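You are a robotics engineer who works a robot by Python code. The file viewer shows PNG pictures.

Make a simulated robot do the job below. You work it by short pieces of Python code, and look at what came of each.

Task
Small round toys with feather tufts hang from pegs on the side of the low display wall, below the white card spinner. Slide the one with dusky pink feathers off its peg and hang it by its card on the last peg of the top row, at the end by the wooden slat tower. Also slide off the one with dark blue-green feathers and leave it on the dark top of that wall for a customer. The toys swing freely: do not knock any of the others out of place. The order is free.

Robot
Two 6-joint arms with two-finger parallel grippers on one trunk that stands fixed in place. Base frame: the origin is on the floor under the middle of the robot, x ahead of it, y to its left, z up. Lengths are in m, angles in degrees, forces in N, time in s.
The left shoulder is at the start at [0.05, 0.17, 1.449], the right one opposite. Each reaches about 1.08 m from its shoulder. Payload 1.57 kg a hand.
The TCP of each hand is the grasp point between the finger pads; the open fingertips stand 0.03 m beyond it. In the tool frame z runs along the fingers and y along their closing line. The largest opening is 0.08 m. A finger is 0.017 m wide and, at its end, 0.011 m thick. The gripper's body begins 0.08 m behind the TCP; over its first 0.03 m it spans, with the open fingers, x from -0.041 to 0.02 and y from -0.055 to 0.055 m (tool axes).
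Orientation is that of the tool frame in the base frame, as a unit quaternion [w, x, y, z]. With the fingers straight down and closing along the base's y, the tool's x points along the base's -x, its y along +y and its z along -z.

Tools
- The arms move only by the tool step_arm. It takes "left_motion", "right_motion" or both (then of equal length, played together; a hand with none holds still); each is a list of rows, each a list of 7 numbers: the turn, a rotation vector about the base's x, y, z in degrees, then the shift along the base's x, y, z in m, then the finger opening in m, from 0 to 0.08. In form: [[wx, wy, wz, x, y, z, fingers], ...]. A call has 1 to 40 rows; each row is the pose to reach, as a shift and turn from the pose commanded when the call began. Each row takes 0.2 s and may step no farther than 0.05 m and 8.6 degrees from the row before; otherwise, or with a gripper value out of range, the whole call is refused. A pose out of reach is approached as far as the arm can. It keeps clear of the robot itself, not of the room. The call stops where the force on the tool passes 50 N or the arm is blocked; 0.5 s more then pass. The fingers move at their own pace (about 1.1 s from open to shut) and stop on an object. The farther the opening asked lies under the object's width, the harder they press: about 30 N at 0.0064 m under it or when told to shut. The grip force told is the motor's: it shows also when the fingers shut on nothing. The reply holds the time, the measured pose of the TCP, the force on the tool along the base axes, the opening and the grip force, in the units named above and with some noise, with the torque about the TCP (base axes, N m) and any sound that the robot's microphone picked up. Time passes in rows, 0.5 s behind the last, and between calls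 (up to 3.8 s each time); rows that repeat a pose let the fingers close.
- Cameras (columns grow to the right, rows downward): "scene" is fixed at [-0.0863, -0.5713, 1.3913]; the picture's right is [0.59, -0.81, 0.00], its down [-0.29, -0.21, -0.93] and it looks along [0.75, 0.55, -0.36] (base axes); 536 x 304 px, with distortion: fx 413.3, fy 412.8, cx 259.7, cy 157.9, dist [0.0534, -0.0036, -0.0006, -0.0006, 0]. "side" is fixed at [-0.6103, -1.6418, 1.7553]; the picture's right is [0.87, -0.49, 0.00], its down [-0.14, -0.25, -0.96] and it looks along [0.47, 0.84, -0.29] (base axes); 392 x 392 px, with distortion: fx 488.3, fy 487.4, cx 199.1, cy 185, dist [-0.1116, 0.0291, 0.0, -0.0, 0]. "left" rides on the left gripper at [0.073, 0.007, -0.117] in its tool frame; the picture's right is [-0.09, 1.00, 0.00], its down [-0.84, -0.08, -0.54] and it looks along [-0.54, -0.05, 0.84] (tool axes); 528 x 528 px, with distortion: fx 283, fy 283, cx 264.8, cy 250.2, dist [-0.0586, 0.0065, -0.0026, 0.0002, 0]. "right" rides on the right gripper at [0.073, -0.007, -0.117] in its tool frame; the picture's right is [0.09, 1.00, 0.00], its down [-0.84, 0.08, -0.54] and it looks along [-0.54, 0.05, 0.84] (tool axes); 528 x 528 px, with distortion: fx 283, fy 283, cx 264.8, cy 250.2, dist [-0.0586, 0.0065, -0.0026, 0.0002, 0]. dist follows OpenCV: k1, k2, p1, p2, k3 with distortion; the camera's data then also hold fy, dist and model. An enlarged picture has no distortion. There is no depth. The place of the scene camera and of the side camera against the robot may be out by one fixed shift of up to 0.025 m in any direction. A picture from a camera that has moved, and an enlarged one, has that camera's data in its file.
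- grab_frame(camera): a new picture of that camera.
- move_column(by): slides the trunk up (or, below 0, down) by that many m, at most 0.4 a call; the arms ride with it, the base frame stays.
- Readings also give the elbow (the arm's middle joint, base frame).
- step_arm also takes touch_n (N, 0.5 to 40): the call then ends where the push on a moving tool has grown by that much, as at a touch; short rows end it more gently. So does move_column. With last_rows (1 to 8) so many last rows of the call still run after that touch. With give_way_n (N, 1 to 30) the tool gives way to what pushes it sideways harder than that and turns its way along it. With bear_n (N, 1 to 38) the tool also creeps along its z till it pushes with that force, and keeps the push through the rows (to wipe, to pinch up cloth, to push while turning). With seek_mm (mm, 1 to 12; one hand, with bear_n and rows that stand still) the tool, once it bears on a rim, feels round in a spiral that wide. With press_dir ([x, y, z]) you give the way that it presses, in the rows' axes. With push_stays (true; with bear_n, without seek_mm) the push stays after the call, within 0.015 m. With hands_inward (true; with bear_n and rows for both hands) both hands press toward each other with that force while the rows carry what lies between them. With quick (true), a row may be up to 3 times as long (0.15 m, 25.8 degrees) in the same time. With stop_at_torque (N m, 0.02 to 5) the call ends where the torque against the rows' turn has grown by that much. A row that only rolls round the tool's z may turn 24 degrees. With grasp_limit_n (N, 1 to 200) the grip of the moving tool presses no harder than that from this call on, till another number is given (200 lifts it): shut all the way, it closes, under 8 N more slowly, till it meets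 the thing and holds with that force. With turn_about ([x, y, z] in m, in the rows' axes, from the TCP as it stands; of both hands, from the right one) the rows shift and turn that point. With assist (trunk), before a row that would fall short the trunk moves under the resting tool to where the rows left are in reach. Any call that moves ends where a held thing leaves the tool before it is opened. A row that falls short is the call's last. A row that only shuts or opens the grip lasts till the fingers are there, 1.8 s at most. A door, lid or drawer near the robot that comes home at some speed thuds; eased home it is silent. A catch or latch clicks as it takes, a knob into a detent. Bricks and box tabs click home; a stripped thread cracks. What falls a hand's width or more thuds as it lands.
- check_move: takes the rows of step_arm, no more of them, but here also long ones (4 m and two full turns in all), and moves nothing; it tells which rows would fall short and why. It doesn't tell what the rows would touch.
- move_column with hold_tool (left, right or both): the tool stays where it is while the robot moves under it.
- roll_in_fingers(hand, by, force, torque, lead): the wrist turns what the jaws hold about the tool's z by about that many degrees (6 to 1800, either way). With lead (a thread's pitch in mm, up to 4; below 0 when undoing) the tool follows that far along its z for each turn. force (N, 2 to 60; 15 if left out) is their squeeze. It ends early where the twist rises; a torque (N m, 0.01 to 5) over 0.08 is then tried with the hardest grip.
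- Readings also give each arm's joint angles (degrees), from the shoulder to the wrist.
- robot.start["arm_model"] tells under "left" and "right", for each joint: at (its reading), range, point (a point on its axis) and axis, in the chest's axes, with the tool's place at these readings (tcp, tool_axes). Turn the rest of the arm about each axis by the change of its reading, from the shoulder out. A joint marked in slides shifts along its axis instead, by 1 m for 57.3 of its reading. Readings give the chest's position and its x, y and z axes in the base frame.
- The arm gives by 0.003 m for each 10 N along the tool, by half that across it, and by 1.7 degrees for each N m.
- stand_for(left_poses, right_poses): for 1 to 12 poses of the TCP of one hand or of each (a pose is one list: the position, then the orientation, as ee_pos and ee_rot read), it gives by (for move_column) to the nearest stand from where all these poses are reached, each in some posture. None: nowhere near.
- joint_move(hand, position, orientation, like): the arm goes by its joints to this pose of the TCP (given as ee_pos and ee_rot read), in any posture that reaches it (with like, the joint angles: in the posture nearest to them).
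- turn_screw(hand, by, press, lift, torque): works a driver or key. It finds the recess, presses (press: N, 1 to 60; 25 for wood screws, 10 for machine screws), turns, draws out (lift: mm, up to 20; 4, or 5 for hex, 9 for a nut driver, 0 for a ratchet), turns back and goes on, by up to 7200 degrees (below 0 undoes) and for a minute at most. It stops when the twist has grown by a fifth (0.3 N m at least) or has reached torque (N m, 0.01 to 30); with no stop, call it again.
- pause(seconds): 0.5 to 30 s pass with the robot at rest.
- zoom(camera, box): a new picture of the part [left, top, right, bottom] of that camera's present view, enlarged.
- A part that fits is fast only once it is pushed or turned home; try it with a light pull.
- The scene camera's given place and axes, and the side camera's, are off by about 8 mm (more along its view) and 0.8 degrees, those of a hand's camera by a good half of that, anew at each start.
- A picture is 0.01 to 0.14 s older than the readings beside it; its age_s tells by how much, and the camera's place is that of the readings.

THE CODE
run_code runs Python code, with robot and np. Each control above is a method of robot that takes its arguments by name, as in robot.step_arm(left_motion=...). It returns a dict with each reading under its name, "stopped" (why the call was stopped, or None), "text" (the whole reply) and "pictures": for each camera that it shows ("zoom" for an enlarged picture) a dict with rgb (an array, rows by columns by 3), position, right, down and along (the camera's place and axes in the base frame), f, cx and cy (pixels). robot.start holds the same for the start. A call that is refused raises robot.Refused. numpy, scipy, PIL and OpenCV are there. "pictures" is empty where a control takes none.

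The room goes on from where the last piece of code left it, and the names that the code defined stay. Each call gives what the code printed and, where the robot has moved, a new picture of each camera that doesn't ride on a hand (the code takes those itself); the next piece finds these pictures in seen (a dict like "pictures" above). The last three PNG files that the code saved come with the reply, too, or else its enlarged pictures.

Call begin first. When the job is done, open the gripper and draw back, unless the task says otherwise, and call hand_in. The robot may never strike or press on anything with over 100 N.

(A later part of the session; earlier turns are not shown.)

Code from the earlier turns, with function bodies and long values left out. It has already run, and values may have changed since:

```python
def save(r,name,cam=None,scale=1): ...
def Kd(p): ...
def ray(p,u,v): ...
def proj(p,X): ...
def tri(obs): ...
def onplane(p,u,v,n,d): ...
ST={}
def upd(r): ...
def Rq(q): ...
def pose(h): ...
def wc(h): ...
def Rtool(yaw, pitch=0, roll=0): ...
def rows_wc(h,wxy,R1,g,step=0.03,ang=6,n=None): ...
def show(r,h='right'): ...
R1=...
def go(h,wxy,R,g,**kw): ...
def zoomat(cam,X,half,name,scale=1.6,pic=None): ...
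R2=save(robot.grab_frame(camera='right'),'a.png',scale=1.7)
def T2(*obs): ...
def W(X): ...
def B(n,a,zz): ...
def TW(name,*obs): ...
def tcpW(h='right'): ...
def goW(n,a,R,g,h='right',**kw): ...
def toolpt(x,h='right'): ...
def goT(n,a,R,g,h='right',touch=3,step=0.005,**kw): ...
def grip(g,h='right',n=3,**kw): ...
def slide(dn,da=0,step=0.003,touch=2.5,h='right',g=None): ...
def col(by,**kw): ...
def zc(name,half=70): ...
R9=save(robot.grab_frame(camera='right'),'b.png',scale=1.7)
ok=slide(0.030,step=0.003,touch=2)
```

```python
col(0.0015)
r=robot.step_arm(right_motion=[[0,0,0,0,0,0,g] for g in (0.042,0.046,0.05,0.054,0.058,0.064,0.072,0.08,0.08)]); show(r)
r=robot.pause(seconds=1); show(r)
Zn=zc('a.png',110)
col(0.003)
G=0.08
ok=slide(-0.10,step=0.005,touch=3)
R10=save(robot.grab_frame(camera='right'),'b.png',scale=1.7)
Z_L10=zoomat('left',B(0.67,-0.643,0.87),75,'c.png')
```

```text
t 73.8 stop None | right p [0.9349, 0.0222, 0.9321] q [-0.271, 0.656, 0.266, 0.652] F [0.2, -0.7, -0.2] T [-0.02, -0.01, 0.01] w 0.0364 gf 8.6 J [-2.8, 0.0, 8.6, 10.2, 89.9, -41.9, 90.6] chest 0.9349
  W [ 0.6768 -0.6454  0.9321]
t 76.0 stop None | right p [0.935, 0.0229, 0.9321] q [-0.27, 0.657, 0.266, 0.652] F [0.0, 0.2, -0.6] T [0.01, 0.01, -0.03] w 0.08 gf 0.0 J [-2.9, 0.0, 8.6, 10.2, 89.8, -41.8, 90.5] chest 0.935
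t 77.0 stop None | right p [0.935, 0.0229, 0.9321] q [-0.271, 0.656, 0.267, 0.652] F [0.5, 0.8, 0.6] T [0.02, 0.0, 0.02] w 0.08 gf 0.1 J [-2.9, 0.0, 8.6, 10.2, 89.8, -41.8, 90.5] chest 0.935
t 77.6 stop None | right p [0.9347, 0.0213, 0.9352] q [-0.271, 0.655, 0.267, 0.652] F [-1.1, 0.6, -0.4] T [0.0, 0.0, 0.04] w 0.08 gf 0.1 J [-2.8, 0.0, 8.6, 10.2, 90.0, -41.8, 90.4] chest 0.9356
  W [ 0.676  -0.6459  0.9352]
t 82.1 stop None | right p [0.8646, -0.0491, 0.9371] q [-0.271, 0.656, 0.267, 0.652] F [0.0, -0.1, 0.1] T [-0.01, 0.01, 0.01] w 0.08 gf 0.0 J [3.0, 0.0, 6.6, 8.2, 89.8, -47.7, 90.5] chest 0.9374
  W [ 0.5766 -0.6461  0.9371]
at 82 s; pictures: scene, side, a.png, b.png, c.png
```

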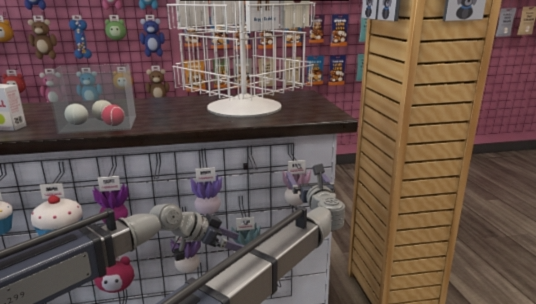

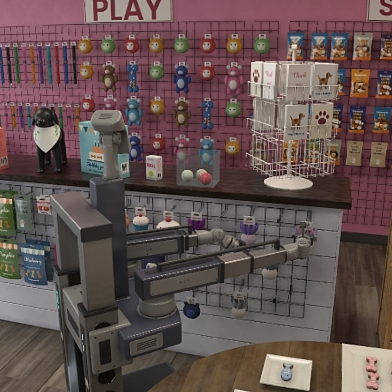

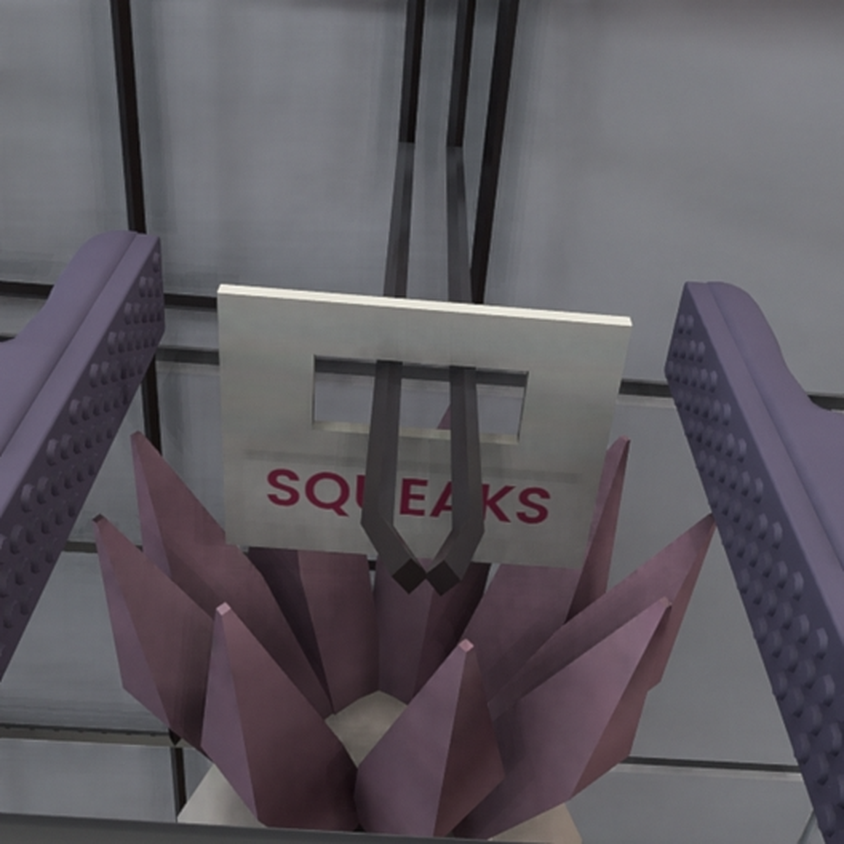

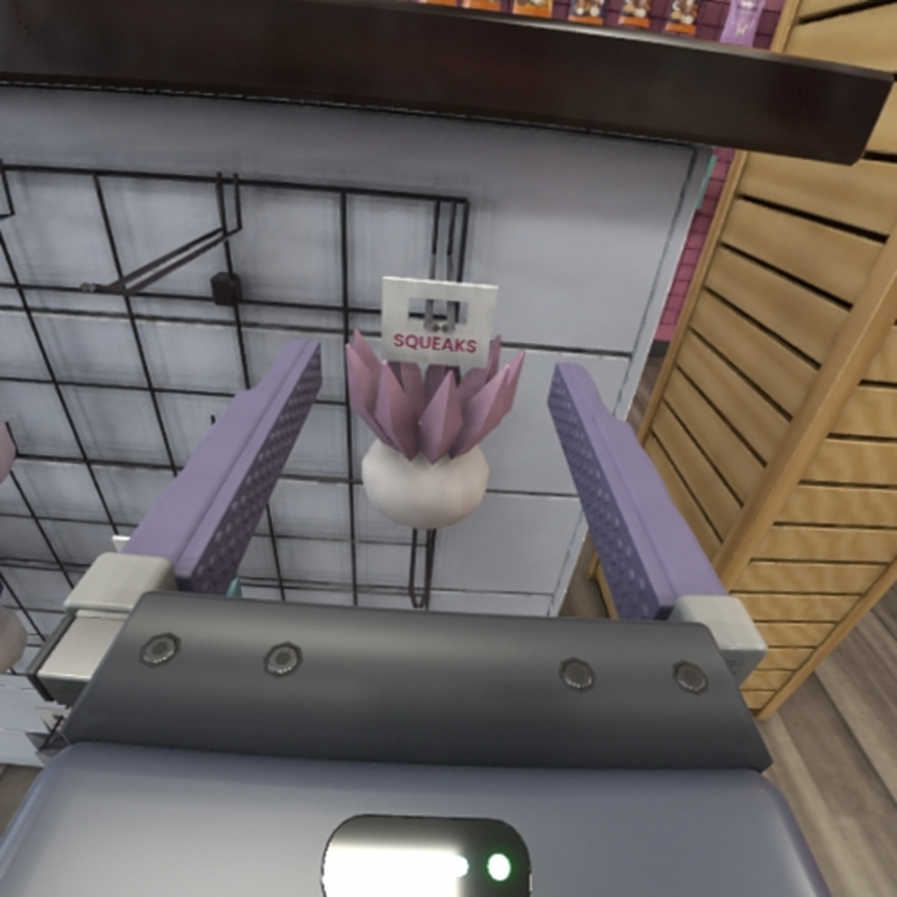

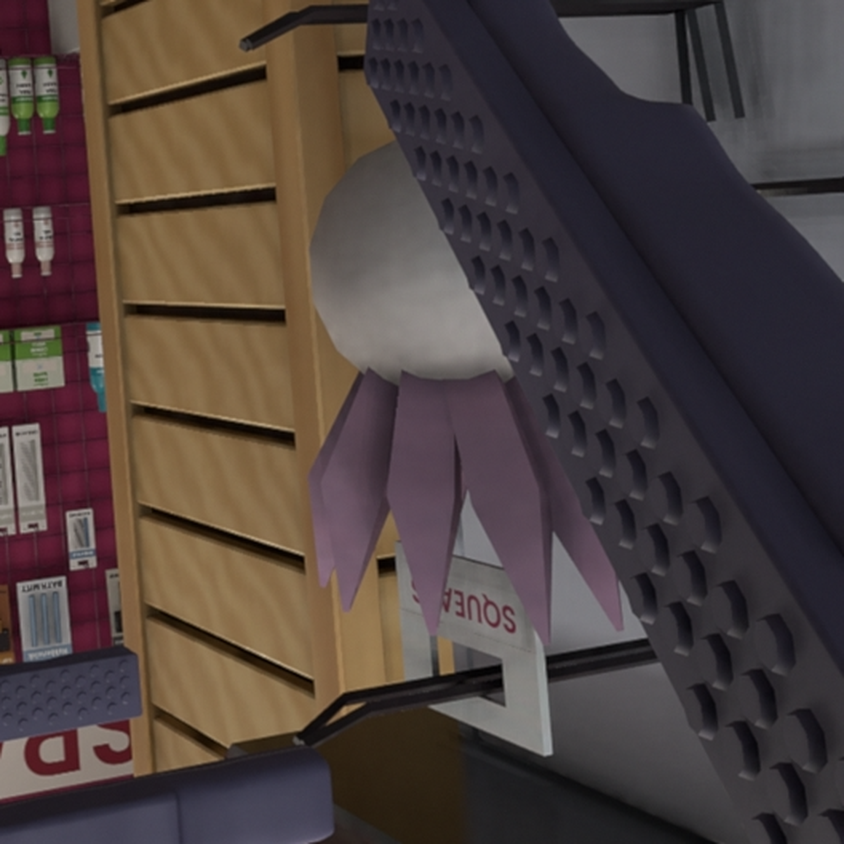

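```python
ok=go('right',(0.60,-0.33),Rtool(45),0.08,step=0.02)
print(tcpW())
if ok:
    col(0.38)
    R11=save(robot.grab_frame(camera='right'),'a.png',scale=1.7)
    for R in (Rtool(45),Rtool(45,-30)):
        rows=rows_wc('left',(0.54,0.0),R,0.08,step=0.025,ang=5); print(len(rows))
        if len(rows)<=40: print(robot.check_move(left_motion=rows)['text'])
    print(ST['left_joint angles'])
```

```text
t 84.5 stop None | right p [0.7524, -0.1765, 0.9385] q [-0.271, 0.651, 0.272, 0.655] F [0.3, 0.5, 0.4] T [-0.04, -0.01, 0.0] w 0.08 gf 0.0 J [16.5, 0.0, 4.1, 5.6, 90.1, -61.6, 89.8] chest 0.9374
[ 0.4072 -0.6568  0.9385]
t 89.2 stop None | right p [0.7533, -0.1774, 1.3181] q [-0.271, 0.652, 0.271, 0.655] F [-0.5, -0.6, 0.0] T [-0.01, 0.02, -0.01] w 0.08 gf 0.1 J [16.5, 0.0, 4.2, 5.6, 90.3, -61.6, 89.7] chest 1.3169
  W [ 0.4072 -0.6581  1.3181]
33
every row is in reach
29
every row is in reach
[-8.1, 0.0, 0.2, 1.6, 22.8, -37.9, -27.8]
at 89 s; pictures: scene, side, a.png
```

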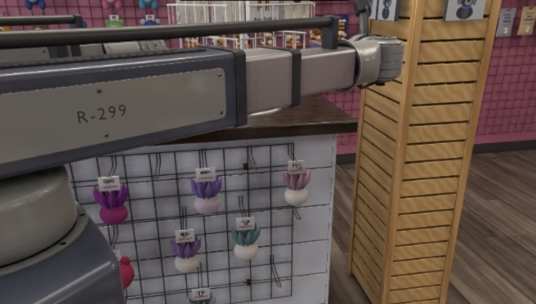

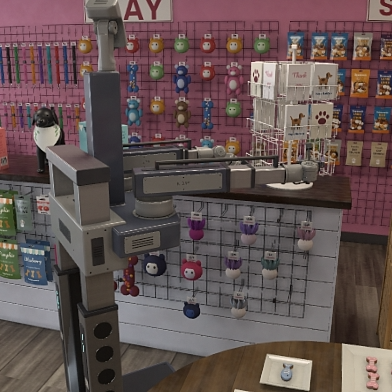

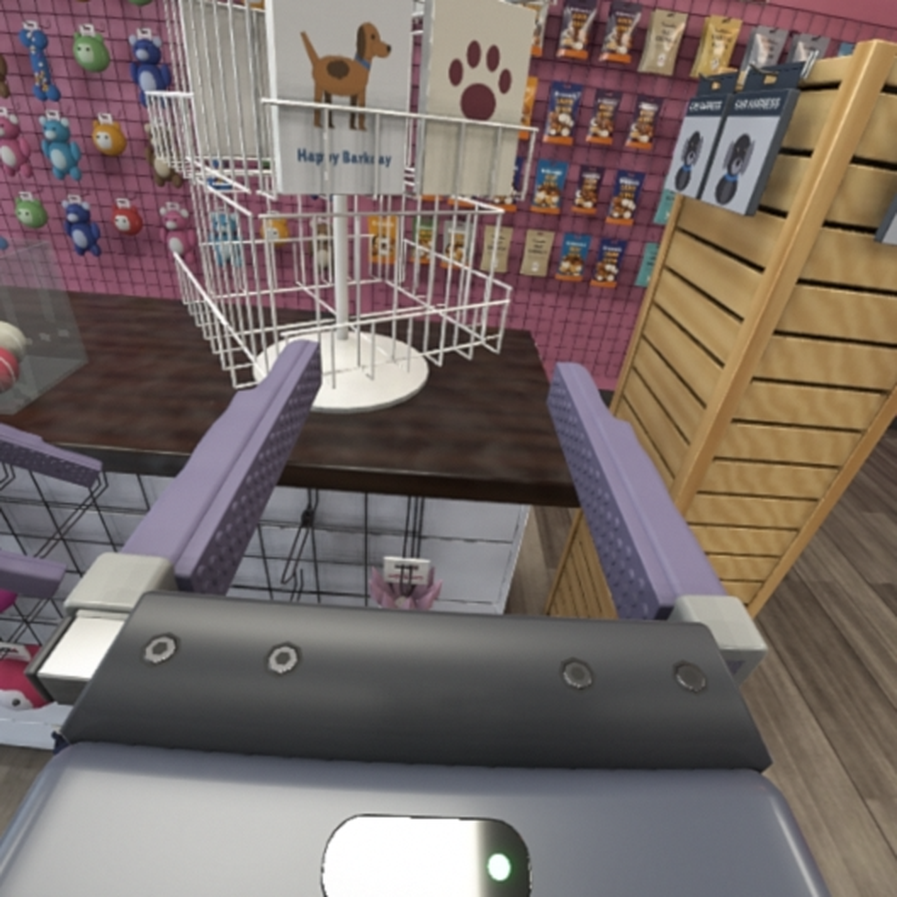

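```python
rows=rows_wc('left',(0.55,0.12),Rtool(45,-20),0.08,step=0.022,ang=5)
p0=pose('left')[0]
print(np.array([W(p0+np.array(r_[3:6])) for r_ in rows])[::4])
ok=go('left',(0.55,0.12),Rtool(45,-20),0.08,step=0.022,ang=5)
print(tcpW('left'))
L12=save(robot.grab_frame(camera='left'),'a.png',scale=1.7)
```

```text
[[ 0.4789 -0.4263  1.1837]
 [ 0.4936 -0.4022  1.1563]
 [ 0.5167 -0.3737  1.1395]
 [ 0.5465 -0.345   1.1353]
 [ 0.5804 -0.3202  1.1441]
 [ 0.6151 -0.3029  1.165 ]
 [ 0.6476 -0.296   1.1954]
 [ 0.6748 -0.3009  1.2316]]
t 95.6 stop None | left p [0.6972, 0.2672, 1.2415] q [-0.224, 0.756, 0.312, 0.53] F [0.3, 0.8, 0.2] T [0.01, 0.03, 0.01] w 0.0801 gf 0.1 J [-5.6, 0.0, 2.4, 3.5, -65.0, -53.4, -105.9] chest 1.3168
[ 0.6819 -0.3041  1.2415]
at 96 s; pictures: scene, side, a.png
```

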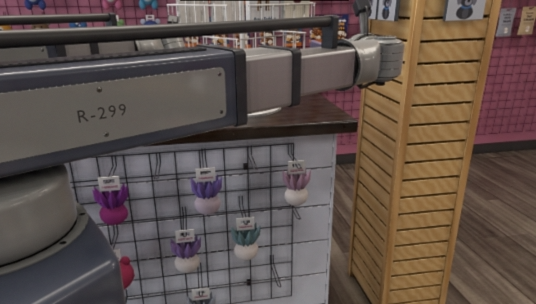

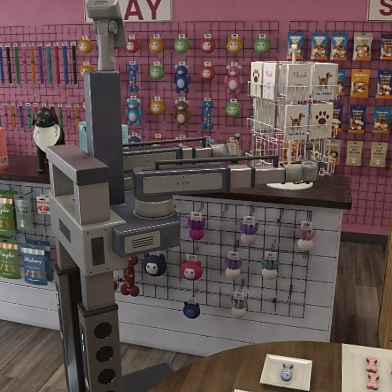

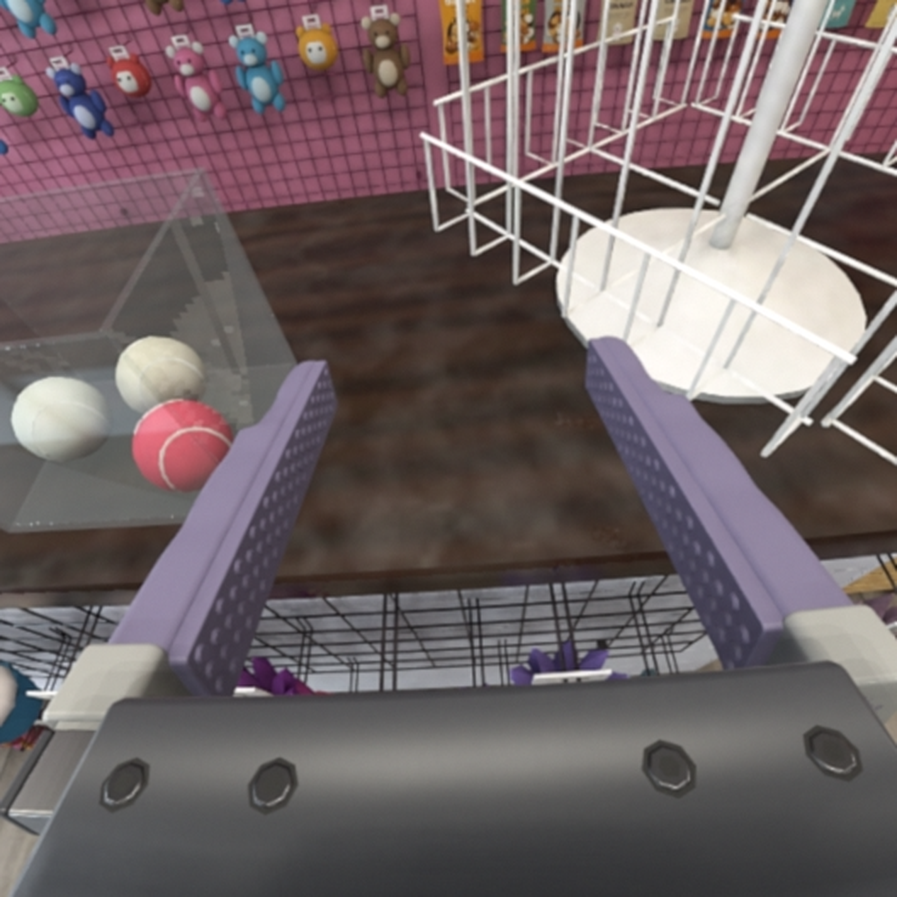

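```python
def TK(name,*obs):
    X,e=tri([(p,u/1.7,v/1.7) for p,u,v in obs]); print(name,W(X),e); return W(X)
TK('box back bottom',(L12,297,362),(R11,88,360))
TK('box back top',(L12,203,168),(R11,48,240))
TK('pole',(L12,722,245),(R11,341,337),(R1,340,232))
TK('rail far end',(L12,422,135),(R11,176,255),(R1,130,113))
TK('counter corner',(R1,671,380),(R2,769,113),(R9,878,93))
TK('counter corner low',(R1,660,414),(R2,750,173),(R9,843,180))
for nm,u,v in [('front',450,563),('front',30,592),('front',850,535),('back',330,203),('boxfl',15,528),('boxfr',230,520),('boxbr',297,362),('baseL',557,285),('baseF',720,400)]:
    print(nm,W(onplane(L12,u/1.7,v/1.7,[0,0,1],1.04)))
for nm,u,v in [('railfar',422,135),('railnear',850,358)]:
    print(nm,W(onplane(L12,u/1.7,v/1.7,[0,0,1],1.19)))
```

```text
box back bottom [ 0.9081 -0.1536  1.0572] [0.0006 0.0006]
box back top [ 0.9111 -0.1497  1.2268] [0.0028 0.0028]
pole [ 0.9421 -0.5201  1.1075] [0.0072 0.0033 0.0085]
rail far end [ 0.9664 -0.2861  1.2051] [0.0062 0.0034 0.0029]
counter corner [ 0.7177 -0.8414  1.0501] [0.0004 0.0001 0.0004]
counter corner low [ 0.722  -0.8458  1.0129] [0.0004 0.0005 0.0007]
front [ 0.7197 -0.285   1.04  ]
front [0.7126 0.0262 1.04  ]
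front [ 0.7169 -0.5524  1.04  ]
back [ 1.2282 -0.1381  1.04  ]
boxfl [0.7664 0.0686 1.04  ]
boxfr [ 0.7631 -0.1192  1.04  ]
boxbr [ 0.9269 -0.1447  1.04  ]
baseL [ 1.0053 -0.4038  1.04  ]
baseF [ 0.8395 -0.5085  1.04  ]
railfar [ 1.022  -0.2852  1.19  ]
railnear [ 0.7406 -0.4786  1.19  ]
at 96 s; pictures: none, as the robot has not moved
```

```python
ok=goW(0.60,-0.304,Rtool(45,-20),0.08,h='left',step=0.012)
if not ok: print('first leg', tcpW('left'))
```

```text
t 97.6 stop None | left p [0.6393, 0.2085, 1.2429] q [-0.22, 0.757, 0.316, 0.529] F [0.0, 0.1, -0.3] T [-0.01, 0.0, 0.02] w 0.0801 gf 0.0 J [-13.6, 0.0, 1.0, 2.2, -66.7, -60.8, -101.7] chest 1.3168
at 98 s; pictures: scene, side
```

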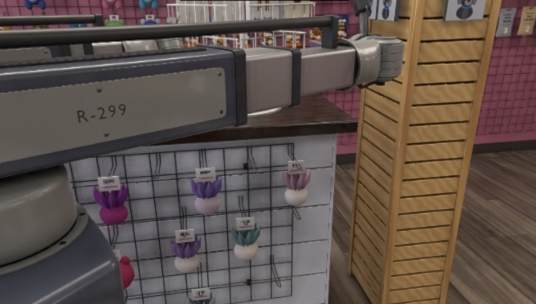

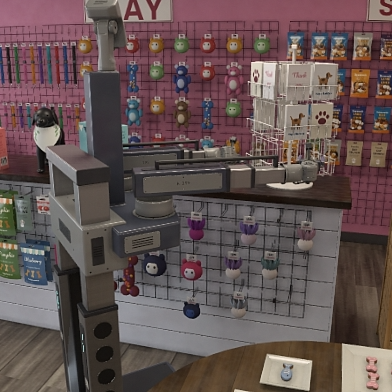

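```python
ok=goW(0.545,-0.484,Rtool(45),0.08,h='left',step=0.015,ang=4)
print(tcpW('left'))
def col(by,h='left',**kw):
    r=robot.move_column(by=by,**kw); show(r,h); print('  W',tcpW(h)); return r['stopped'] is None
if ok and tcpW('left')[0]<0.555:
    col(-0.38)
    L13=save(robot.grab_frame(camera='left'),'a.png',scale=1.7)
    Z_L13=zoomat('left',B(0.655,-0.484,0.755),40,'b.png')
```

```text
t 101.6 stop None | left p [0.7271, 0.0406, 1.3175] q [-0.266, 0.656, 0.27, 0.653] F [-0.2, 0.7, 0.1] T [-0.01, 0.04, -0.01] w 0.0801 gf 0.0 J [-28.5, 0.0, 4.9, 6.0, -89.6, -73.0, -89.9] chest 1.3191
[ 0.5428 -0.4854  1.3175]
t 106.3 stop None | left p [0.7261, 0.0435, 0.937] q [-0.267, 0.655, 0.27, 0.654] F [-0.1, -0.6, 0.5] T [-0.01, 0.0, -0.02] w 0.0801 gf 0.1 J [-28.4, 0.0, 4.9, 6.0, -89.8, -72.9, -89.8] chest 0.9373
  W [ 0.5442 -0.4827  0.937 ]
at 106 s; pictures: scene, side, a.png, b.png
```

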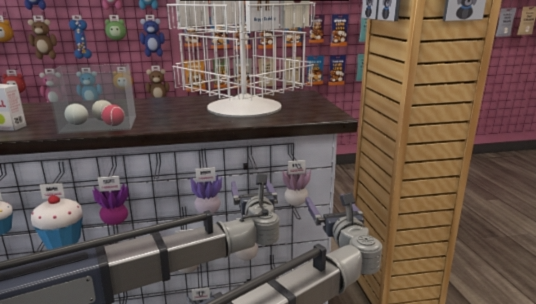

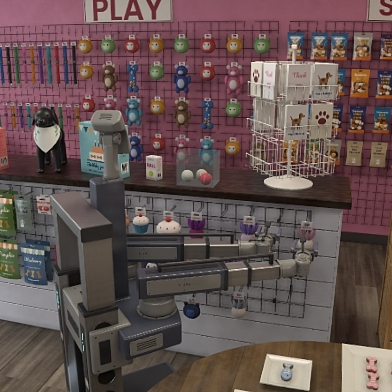

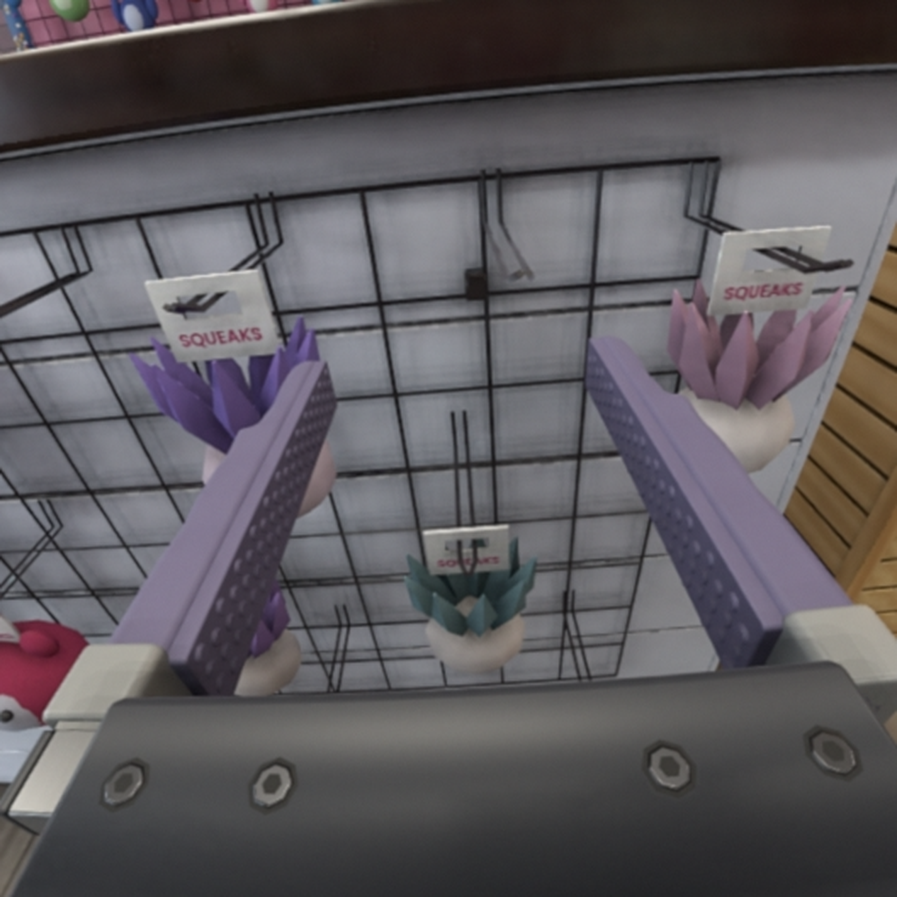

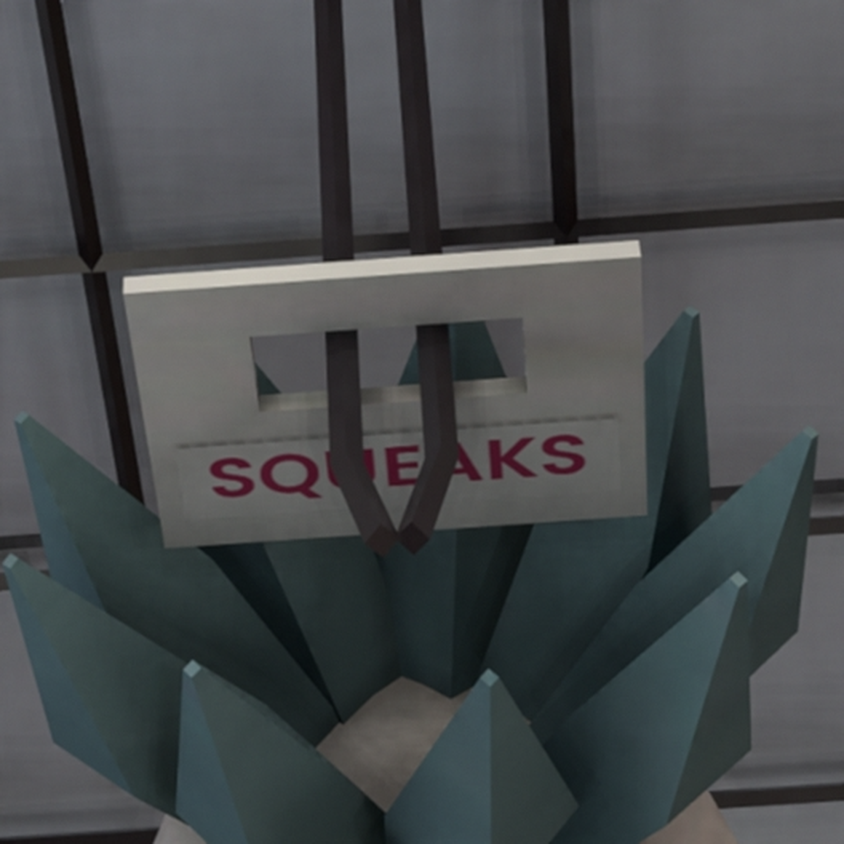

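```python
col(0.760-ST['left_ee_pos'][2])
L14=save(robot.grab_frame(camera='left'),'a.png',scale=1.7)
Z_L14=zoomat('left',B(0.655,-0.484,0.75),50,'b.png')
Z_R14=zoomat('right',B(0.655,-0.44,0.66),120,'c.png')
```

```text
t 108.8 stop None | left p [0.725, 0.0416, 0.7607] q [-0.266, 0.656, 0.271, 0.652] F [0.8, -0.5, -0.5] T [-0.03, 0.01, -0.01] w 0.0801 gf 0.2 J [-28.5, 0.0, 4.9, 6.0, -89.7, -73.0, -89.9] chest 0.7614
  W [ 0.5421 -0.4832  0.7607]
at 109 s; pictures: scene, side, a.png, b.png, c.png
```

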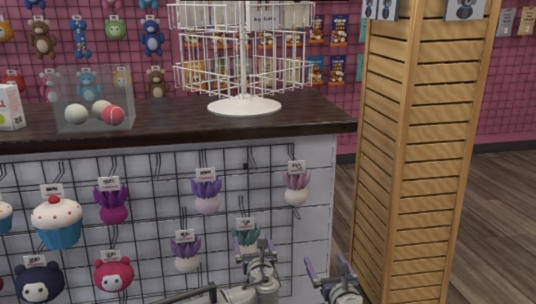

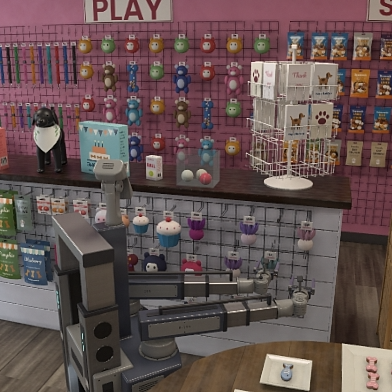

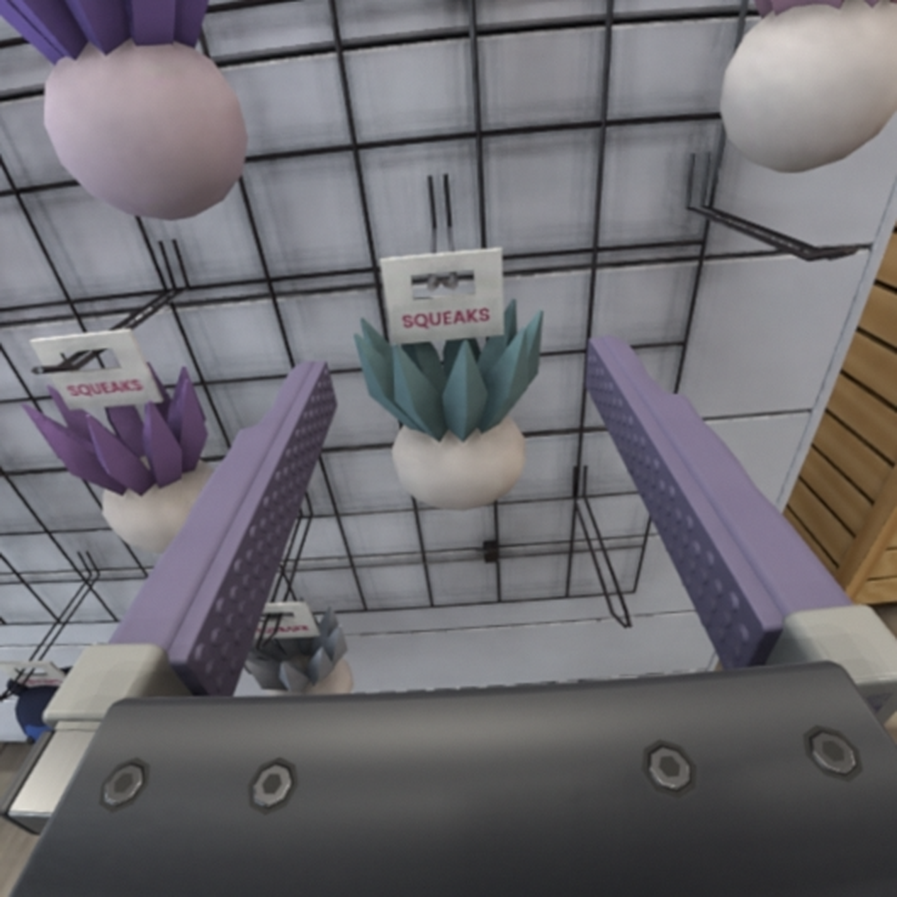

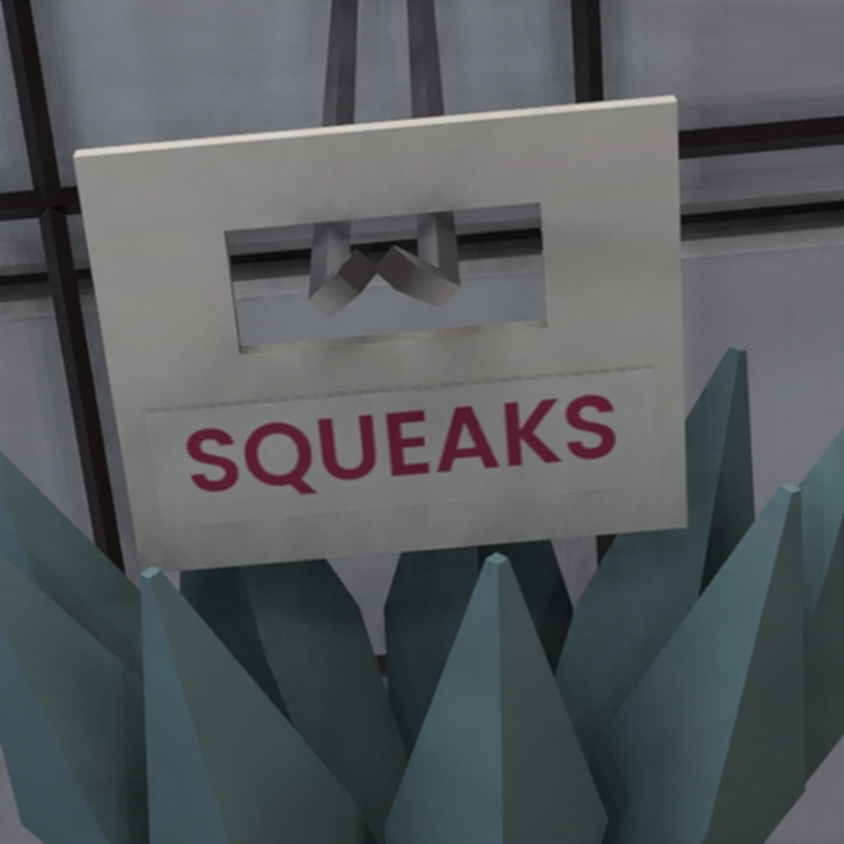

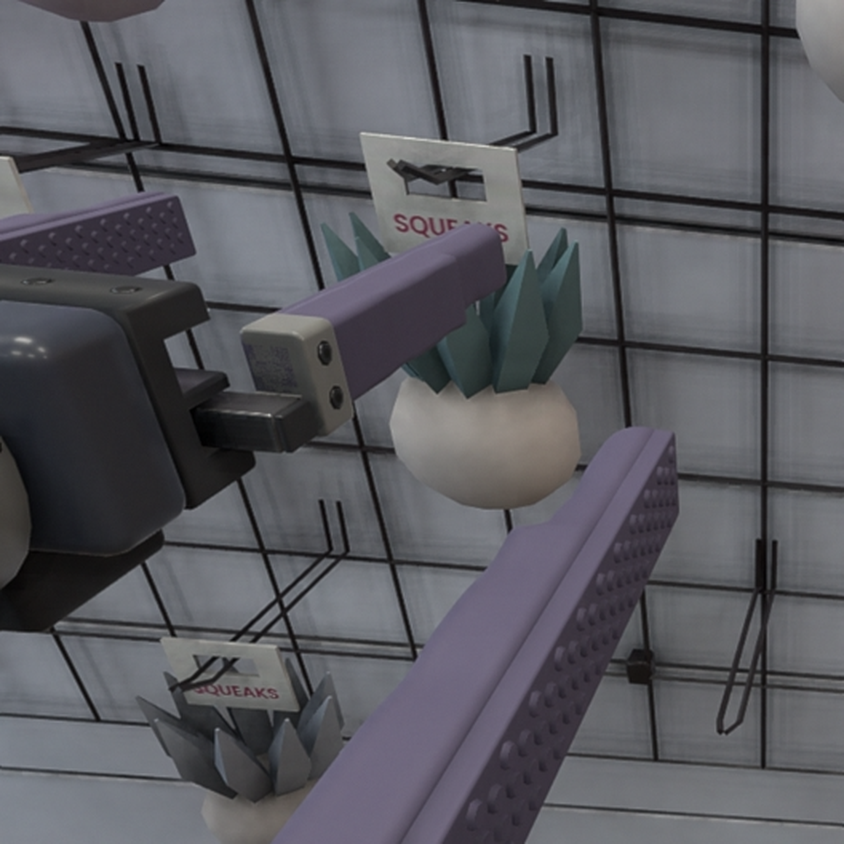

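```python
for nm,a_,b_,c_ in [('cTL',(75,156),(124,293),(361,134)),('cTR',(677,102),(640,255),(516,150)),('cBR',(687,527),(646,515),None),('cBL',(139,571),(164,547),None),('sTR',(541,203),(523,318),(483,168)),('sBR',(547,327),(526,392),(486,202)),('tip',(378,266),(398,540),(396,165)),('bendR',(443,288),(440,455),None),('ft',(497,557),(490,677),None)]:
    TW(nm,(Z_L14,*a_),(Z_L13,*b_))
    if c_: TW('   +R',(Z_L14,*a_),(Z_R14,*c_))
for x in ([0.0085,0.04,0.03],[-0.0085,0.04,0.03],[0.0085,-0.04,0.03],[-0.0085,-0.04,0.03]):
    X=toolpt(x,'left'); print(x,W(X),proj(L14,X)*1.7,proj(Z_R14,X)*1.6)
```

```text
cTL [ 0.6539 -0.4532  0.7799] [0.0009 0.0009]
   +R [ 0.6564 -0.4531  0.7766] [0.0026 0.0026]
cTR [ 0.6542 -0.5091  0.7795] [0.001 0.001]
   +R [ 0.6511 -0.5094  0.7775] [0.0027 0.0027]
cBR [ 0.6545 -0.5088  0.7376] [0.001 0.001]
cBL [ 0.6544 -0.4527  0.738 ] [0.0008 0.0008]
sTR [ 0.654  -0.4961  0.7716] [0.0009 0.0009]
   +R [ 0.6518 -0.4965  0.7699] [0.0023 0.0023]
sBR [ 0.6543 -0.4959  0.7596] [0.0009 0.0009]
   +R [ 0.6508 -0.4963  0.7585] [0.0022 0.0022]
tip [ 0.6208 -0.4814  0.7768] [0.0009 0.0009]
   +R [ 0.6208 -0.4817  0.7742] [0.0026 0.0026]
bendR [ 0.6376 -0.4862  0.7694] [0.0011 0.0011]
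ft [ 0.6256 -0.4893  0.7485] [0.0008 0.0008]
[0.0085, 0.04, 0.03] [ 0.5719 -0.5234  0.7691] [[569.666  339.2488]] [[466.9581 215.6998]]
[-0.0085, 0.04, 0.03] [ 0.5717 -0.5235  0.7521] [[567.787  385.7036]] [[477.0003 276.2766]]
[0.0085, -0.04, 0.03] [ 0.5724 -0.4434  0.7688] [[326.1103 360.7064]] [[180.3843 188.3378]]
[-0.0085, -0.04, 0.03] [ 0.5722 -0.4435  0.7518] [[337.2906 404.9262]] [[200.1446 250.5635]]
at 109 s; pictures: none, as the robot has not moved
```

```python
ok=goW(0.61,-0.479,Rtool(45),0.08,h='left',step=0.01)
print(tcpW('left'))
if ok: ok=goT(0.652,-0.479,Rtool(45),0.08,h='left')
L15=save(robot.grab_frame(camera='left'),'a.png',scale=1.7)
Z_R15=zoomat('right',B(0.655,-0.48,0.74),60,'c.png')
```

```text
t 110.9 stop None | left p [0.77, 0.0919, 0.7613] q [-0.273, 0.653, 0.27, 0.653] F [0.1, 0.6, 0.0] T [-0.03, -0.01, 0.03] w 0.0801 gf 0.1 J [-22.4, 0.0, 5.5, 6.6, -90.1, -67.4, -90.2] chest 0.7613
[ 0.6095 -0.4795  0.7613]
t 113.6 stop None | left p [0.8014, 0.1243, 0.7625] q [-0.269, 0.656, 0.266, 0.653] F [0.4, -0.1, -0.2] T [-0.01, 0.0, 0.0] w 0.0801 gf 0.1 J [-18.6, 0.0, 6.0, 7.0, -89.9, -63.1, -90.4] chest 0.7613
  W [ 0.6546 -0.4788  0.7625]
at 114 s; pictures: scene, side, a.png, c.png
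```

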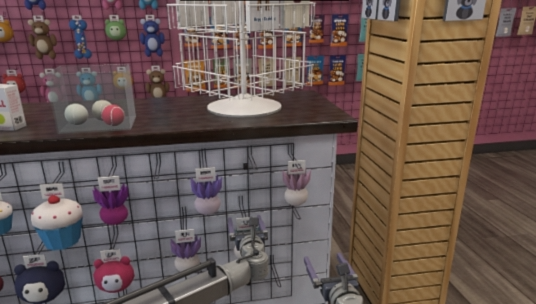

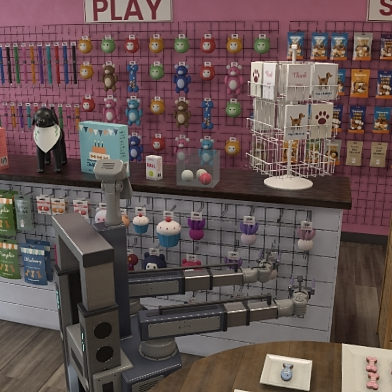

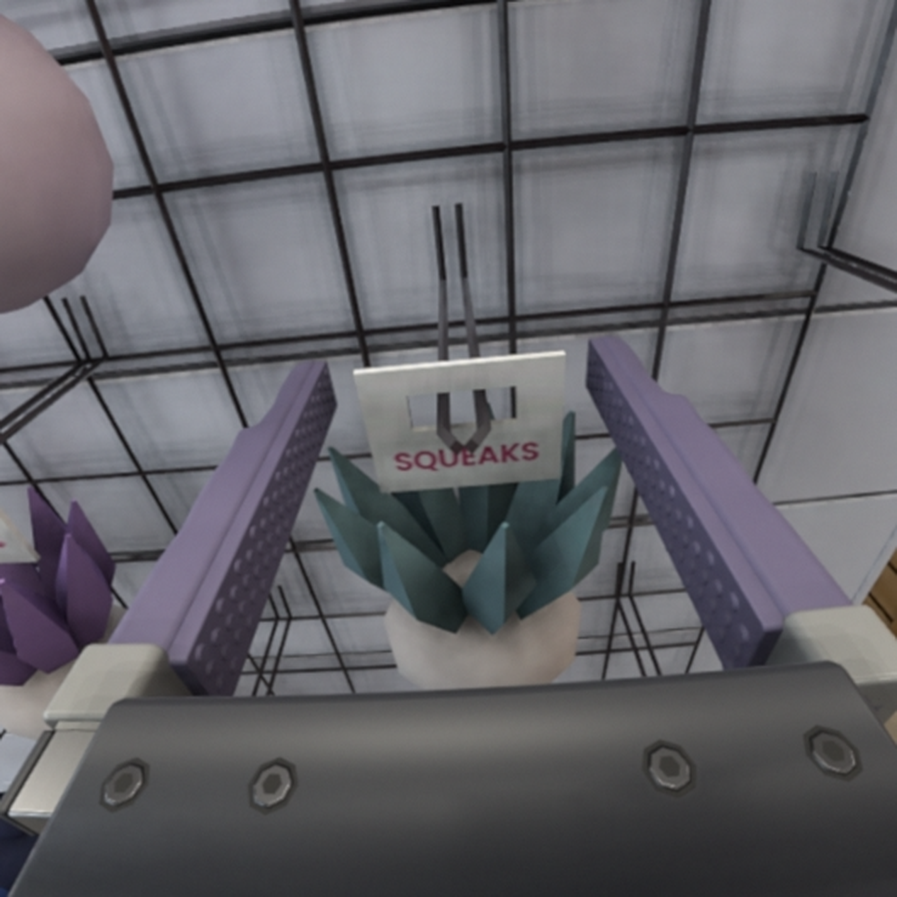

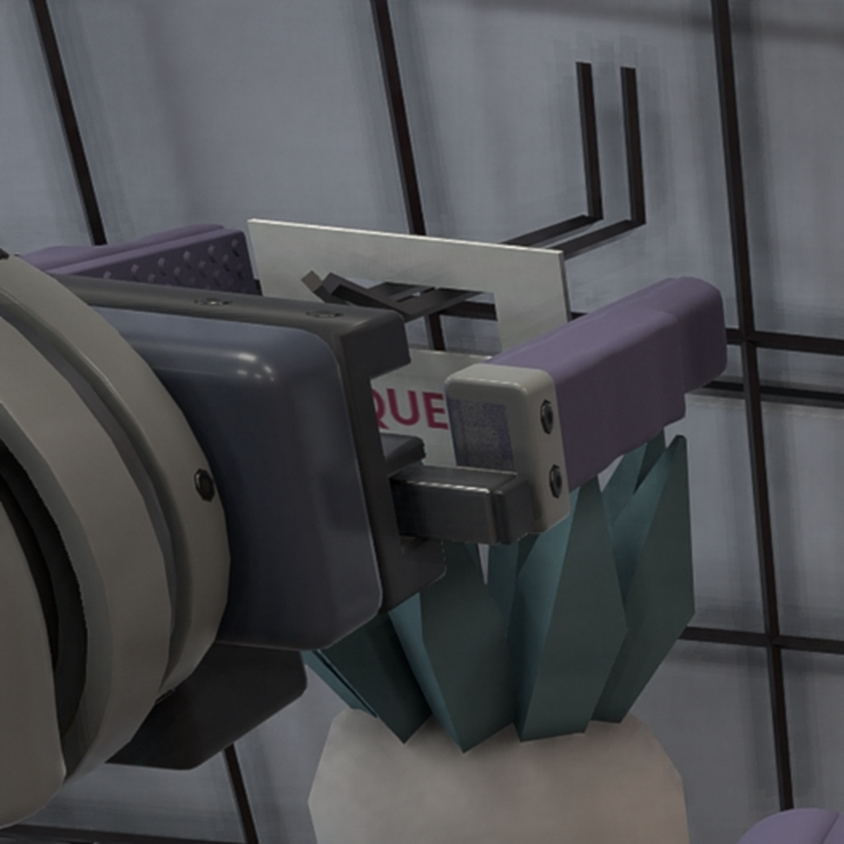

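```python
def zl(name,half=75):
    r=robot.zoom(camera='left',box=[272-half,250-half,272+half,250+half]); return save(r,name,'zoom',1.6)
grip(0.066,'left')
grip(0.0,'left',n=8,grasp_limit_n=12)
G=0.0
z0=ST['left_ee_pos'][2]
Ya=zl('a.png')
col(0.004)
Yb=zl('b.png')
ok=slide(-0.016,h='left')
Yc=zl('c.png')
```

```text
t 115.0 stop None | left p [0.8013, 0.1237, 0.7604] q [-0.267, 0.655, 0.269, 0.653] F [-0.6, -0.3, -0.7] T [0.02, 0.02, 0.02] w 0.0657 gf 0.1 J [-18.5, 0.0, 6.0, 7.0, -89.7, -63.1, -90.0] chest 0.7613
t 118.9 stop None | left p [0.8028, 0.1242, 0.7607] q [-0.269, 0.656, 0.268, 0.653] F [0.6, -1.1, -0.3] T [-0.01, -0.05, 0.0] w 0.0365 gf 9.1 J [-18.5, 0.0, 6.0, 7.1, -89.8, -63.1, -90.2] chest 0.7613
t 119.7 stop None | left p [0.8032, 0.1249, 0.7632] q [-0.269, 0.654, 0.266, 0.655] F [0.1, -0.6, -0.4] T [-0.01, 0.0, 0.01] w 0.0349 gf 10.2 J [-18.5, 0.0, 6.0, 7.0, -90.1, -63.1, -90.1] chest 0.7641
  W [ 0.6563 -0.4796  0.7632]
t 121.2 stop None | left p [0.79, 0.1147, 0.7627] q [-0.269, 0.655, 0.267, 0.654] F [0.6, -0.3, -0.9] T [0.0, 0.01, -0.01] w 0.034 gf 10.3 J [-19.7, 0.0, 5.8, 6.8, -90.0, -64.3, -90.1] chest 0.7641
  W [ 0.6397 -0.4775  0.7627]
at 121 s; pictures: scene, side, a.png, b.png, c.png
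```

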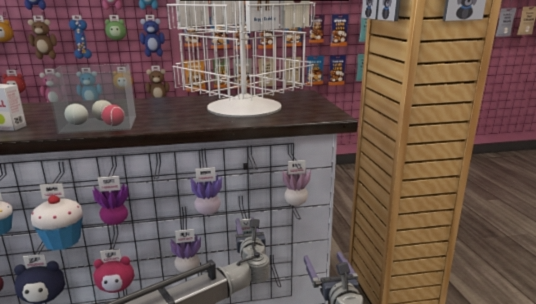

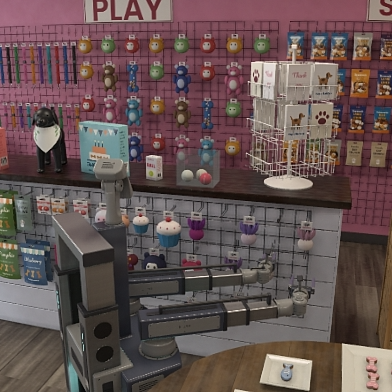

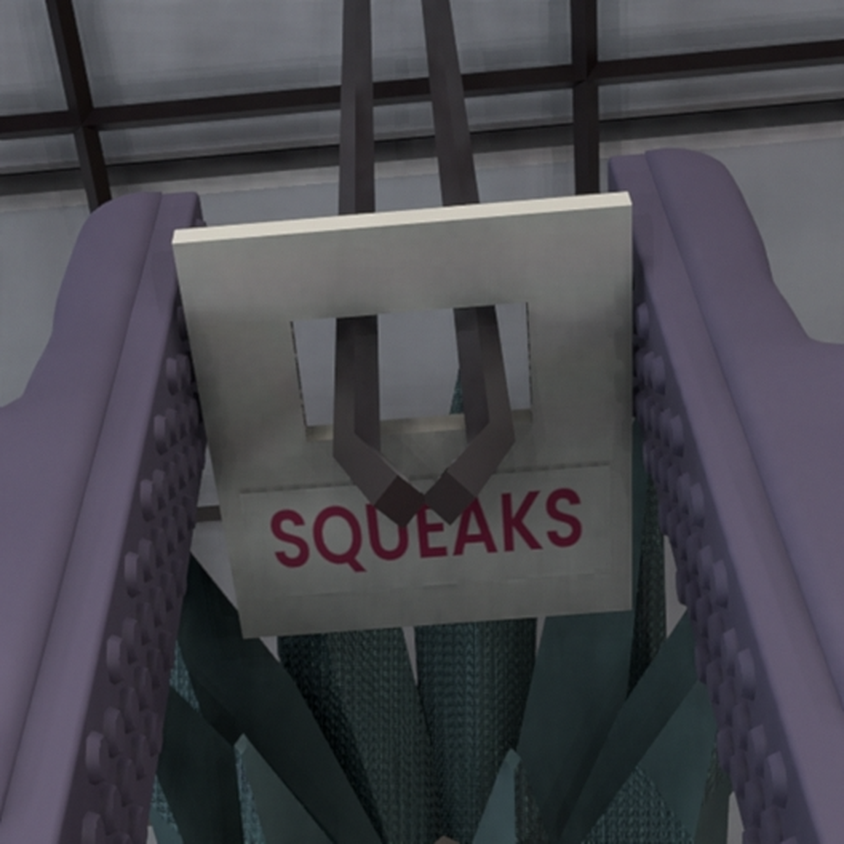

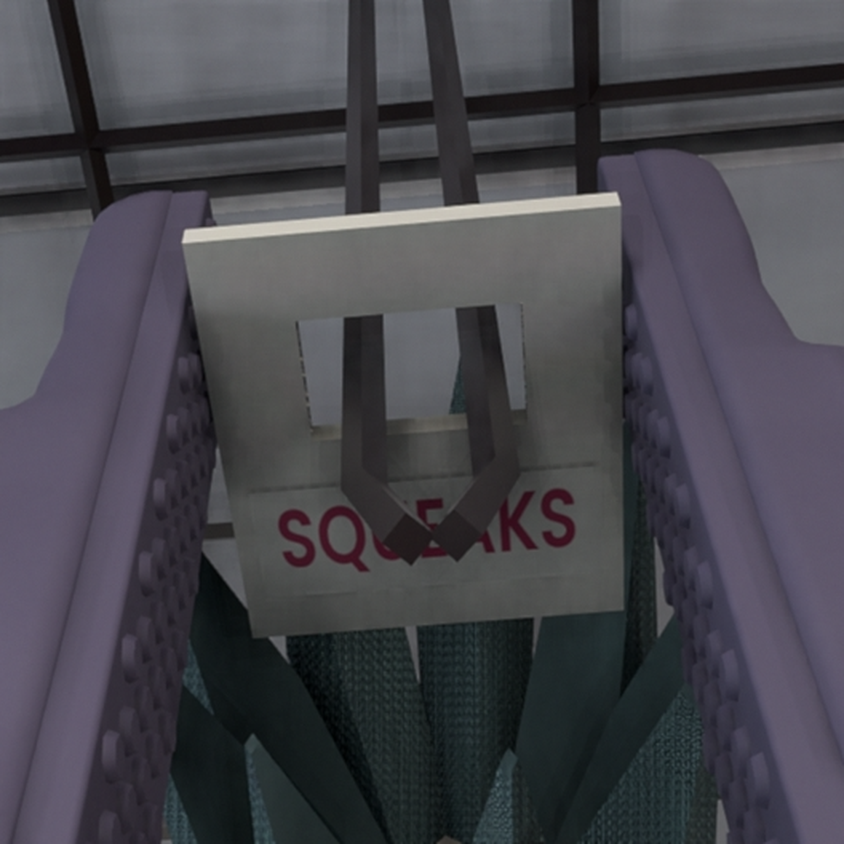

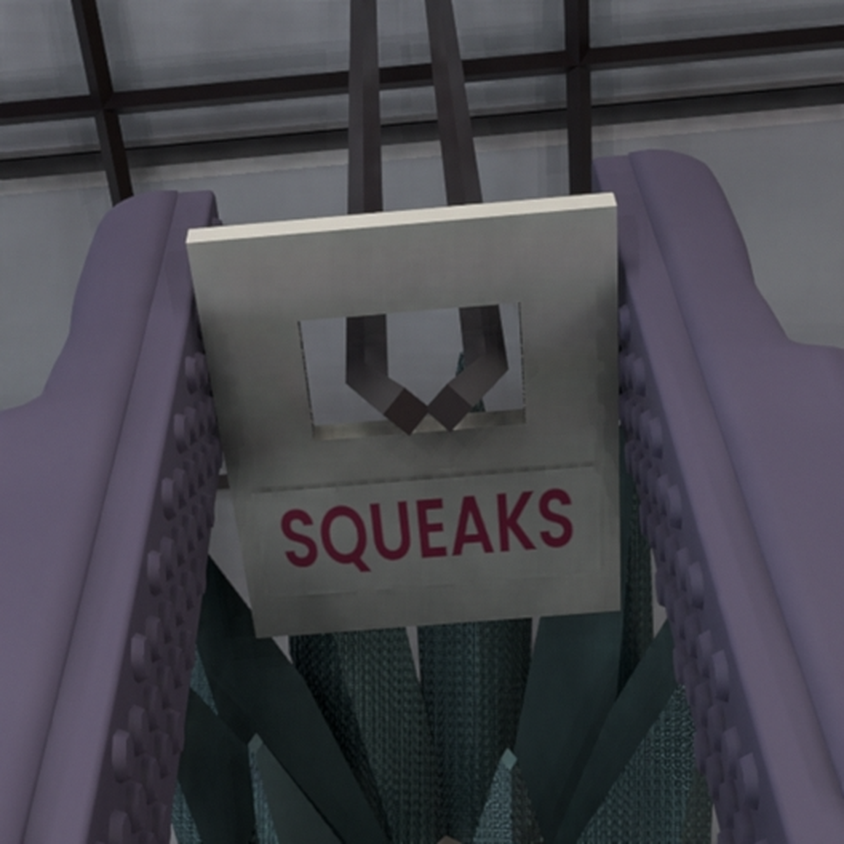

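```python
col(0.0045)
ok=slide(-0.008,-0.0005,h='left')
Yd=zl('a.png')
if ok:
    col(0.003)
    ok=slide(-0.010,h='left')
    Ye=zl('b.png')
if ok:
    ok=slide(-0.012,h='left')
    Yf=zl('c.png')
```

```text
t 122.1 stop None | left p [0.7914, 0.1138, 0.7683] q [-0.27, 0.655, 0.267, 0.653] F [0.2, 0.5, -1.0] T [0.0, 0.05, 0.01] w 0.0341 gf 10.9 J [-19.7, 0.0, 5.8, 6.8, -89.9, -64.3, -90.2] chest 0.7686
  W [ 0.6401 -0.4791  0.7683]
t 123.8 stop None | left p [0.7853, 0.1074, 0.7689] q [-0.27, 0.654, 0.267, 0.655] F [-0.8, -0.1, -0.8] T [-0.02, -0.01, 0.01] w 0.0341 gf 10.0 J [-20.5, 0.0, 5.7, 6.8, -90.2, -65.1, -90.1] chest 0.7686
  W [ 0.6312 -0.4793  0.7689]
t 124.5 stop None | left p [0.7854, 0.1083, 0.7733] q [-0.269, 0.654, 0.265, 0.655] F [0.2, 0.0, -0.9] T [0.0, 0.01, 0.0] w 0.0341 gf 10.4 J [-20.5, 0.0, 5.7, 6.8, -90.2, -65.1, -90.1] chest 0.7727
  W [ 0.6319 -0.4788  0.7733]
t 125.8 stop None | left p [0.7788, 0.1013, 0.7723] q [-0.27, 0.654, 0.267, 0.654] F [0.3, 0.3, -0.7] T [0.04, 0.02, -0.02] w 0.0341 gf 10.4 J [-21.4, 0.0, 5.6, 6.6, -90.1, -66.0, -90.1] chest 0.7727
  W [ 0.6223 -0.4791  0.7723]
t 127.0 stop None | left p [0.7702, 0.0915, 0.772] q [-0.269, 0.654, 0.267, 0.655] F [0.4, 0.1, -1.0] T [-0.01, 0.01, -0.01] w 0.0341 gf 11.0 J [-22.4, 0.0, 5.5, 6.5, -90.3, -67.0, -90.0] chest 0.7727
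  W [ 0.6093 -0.4799  0.772 ]
at 127 s; pictures: scene, side, a.png, b.png, c.png
```

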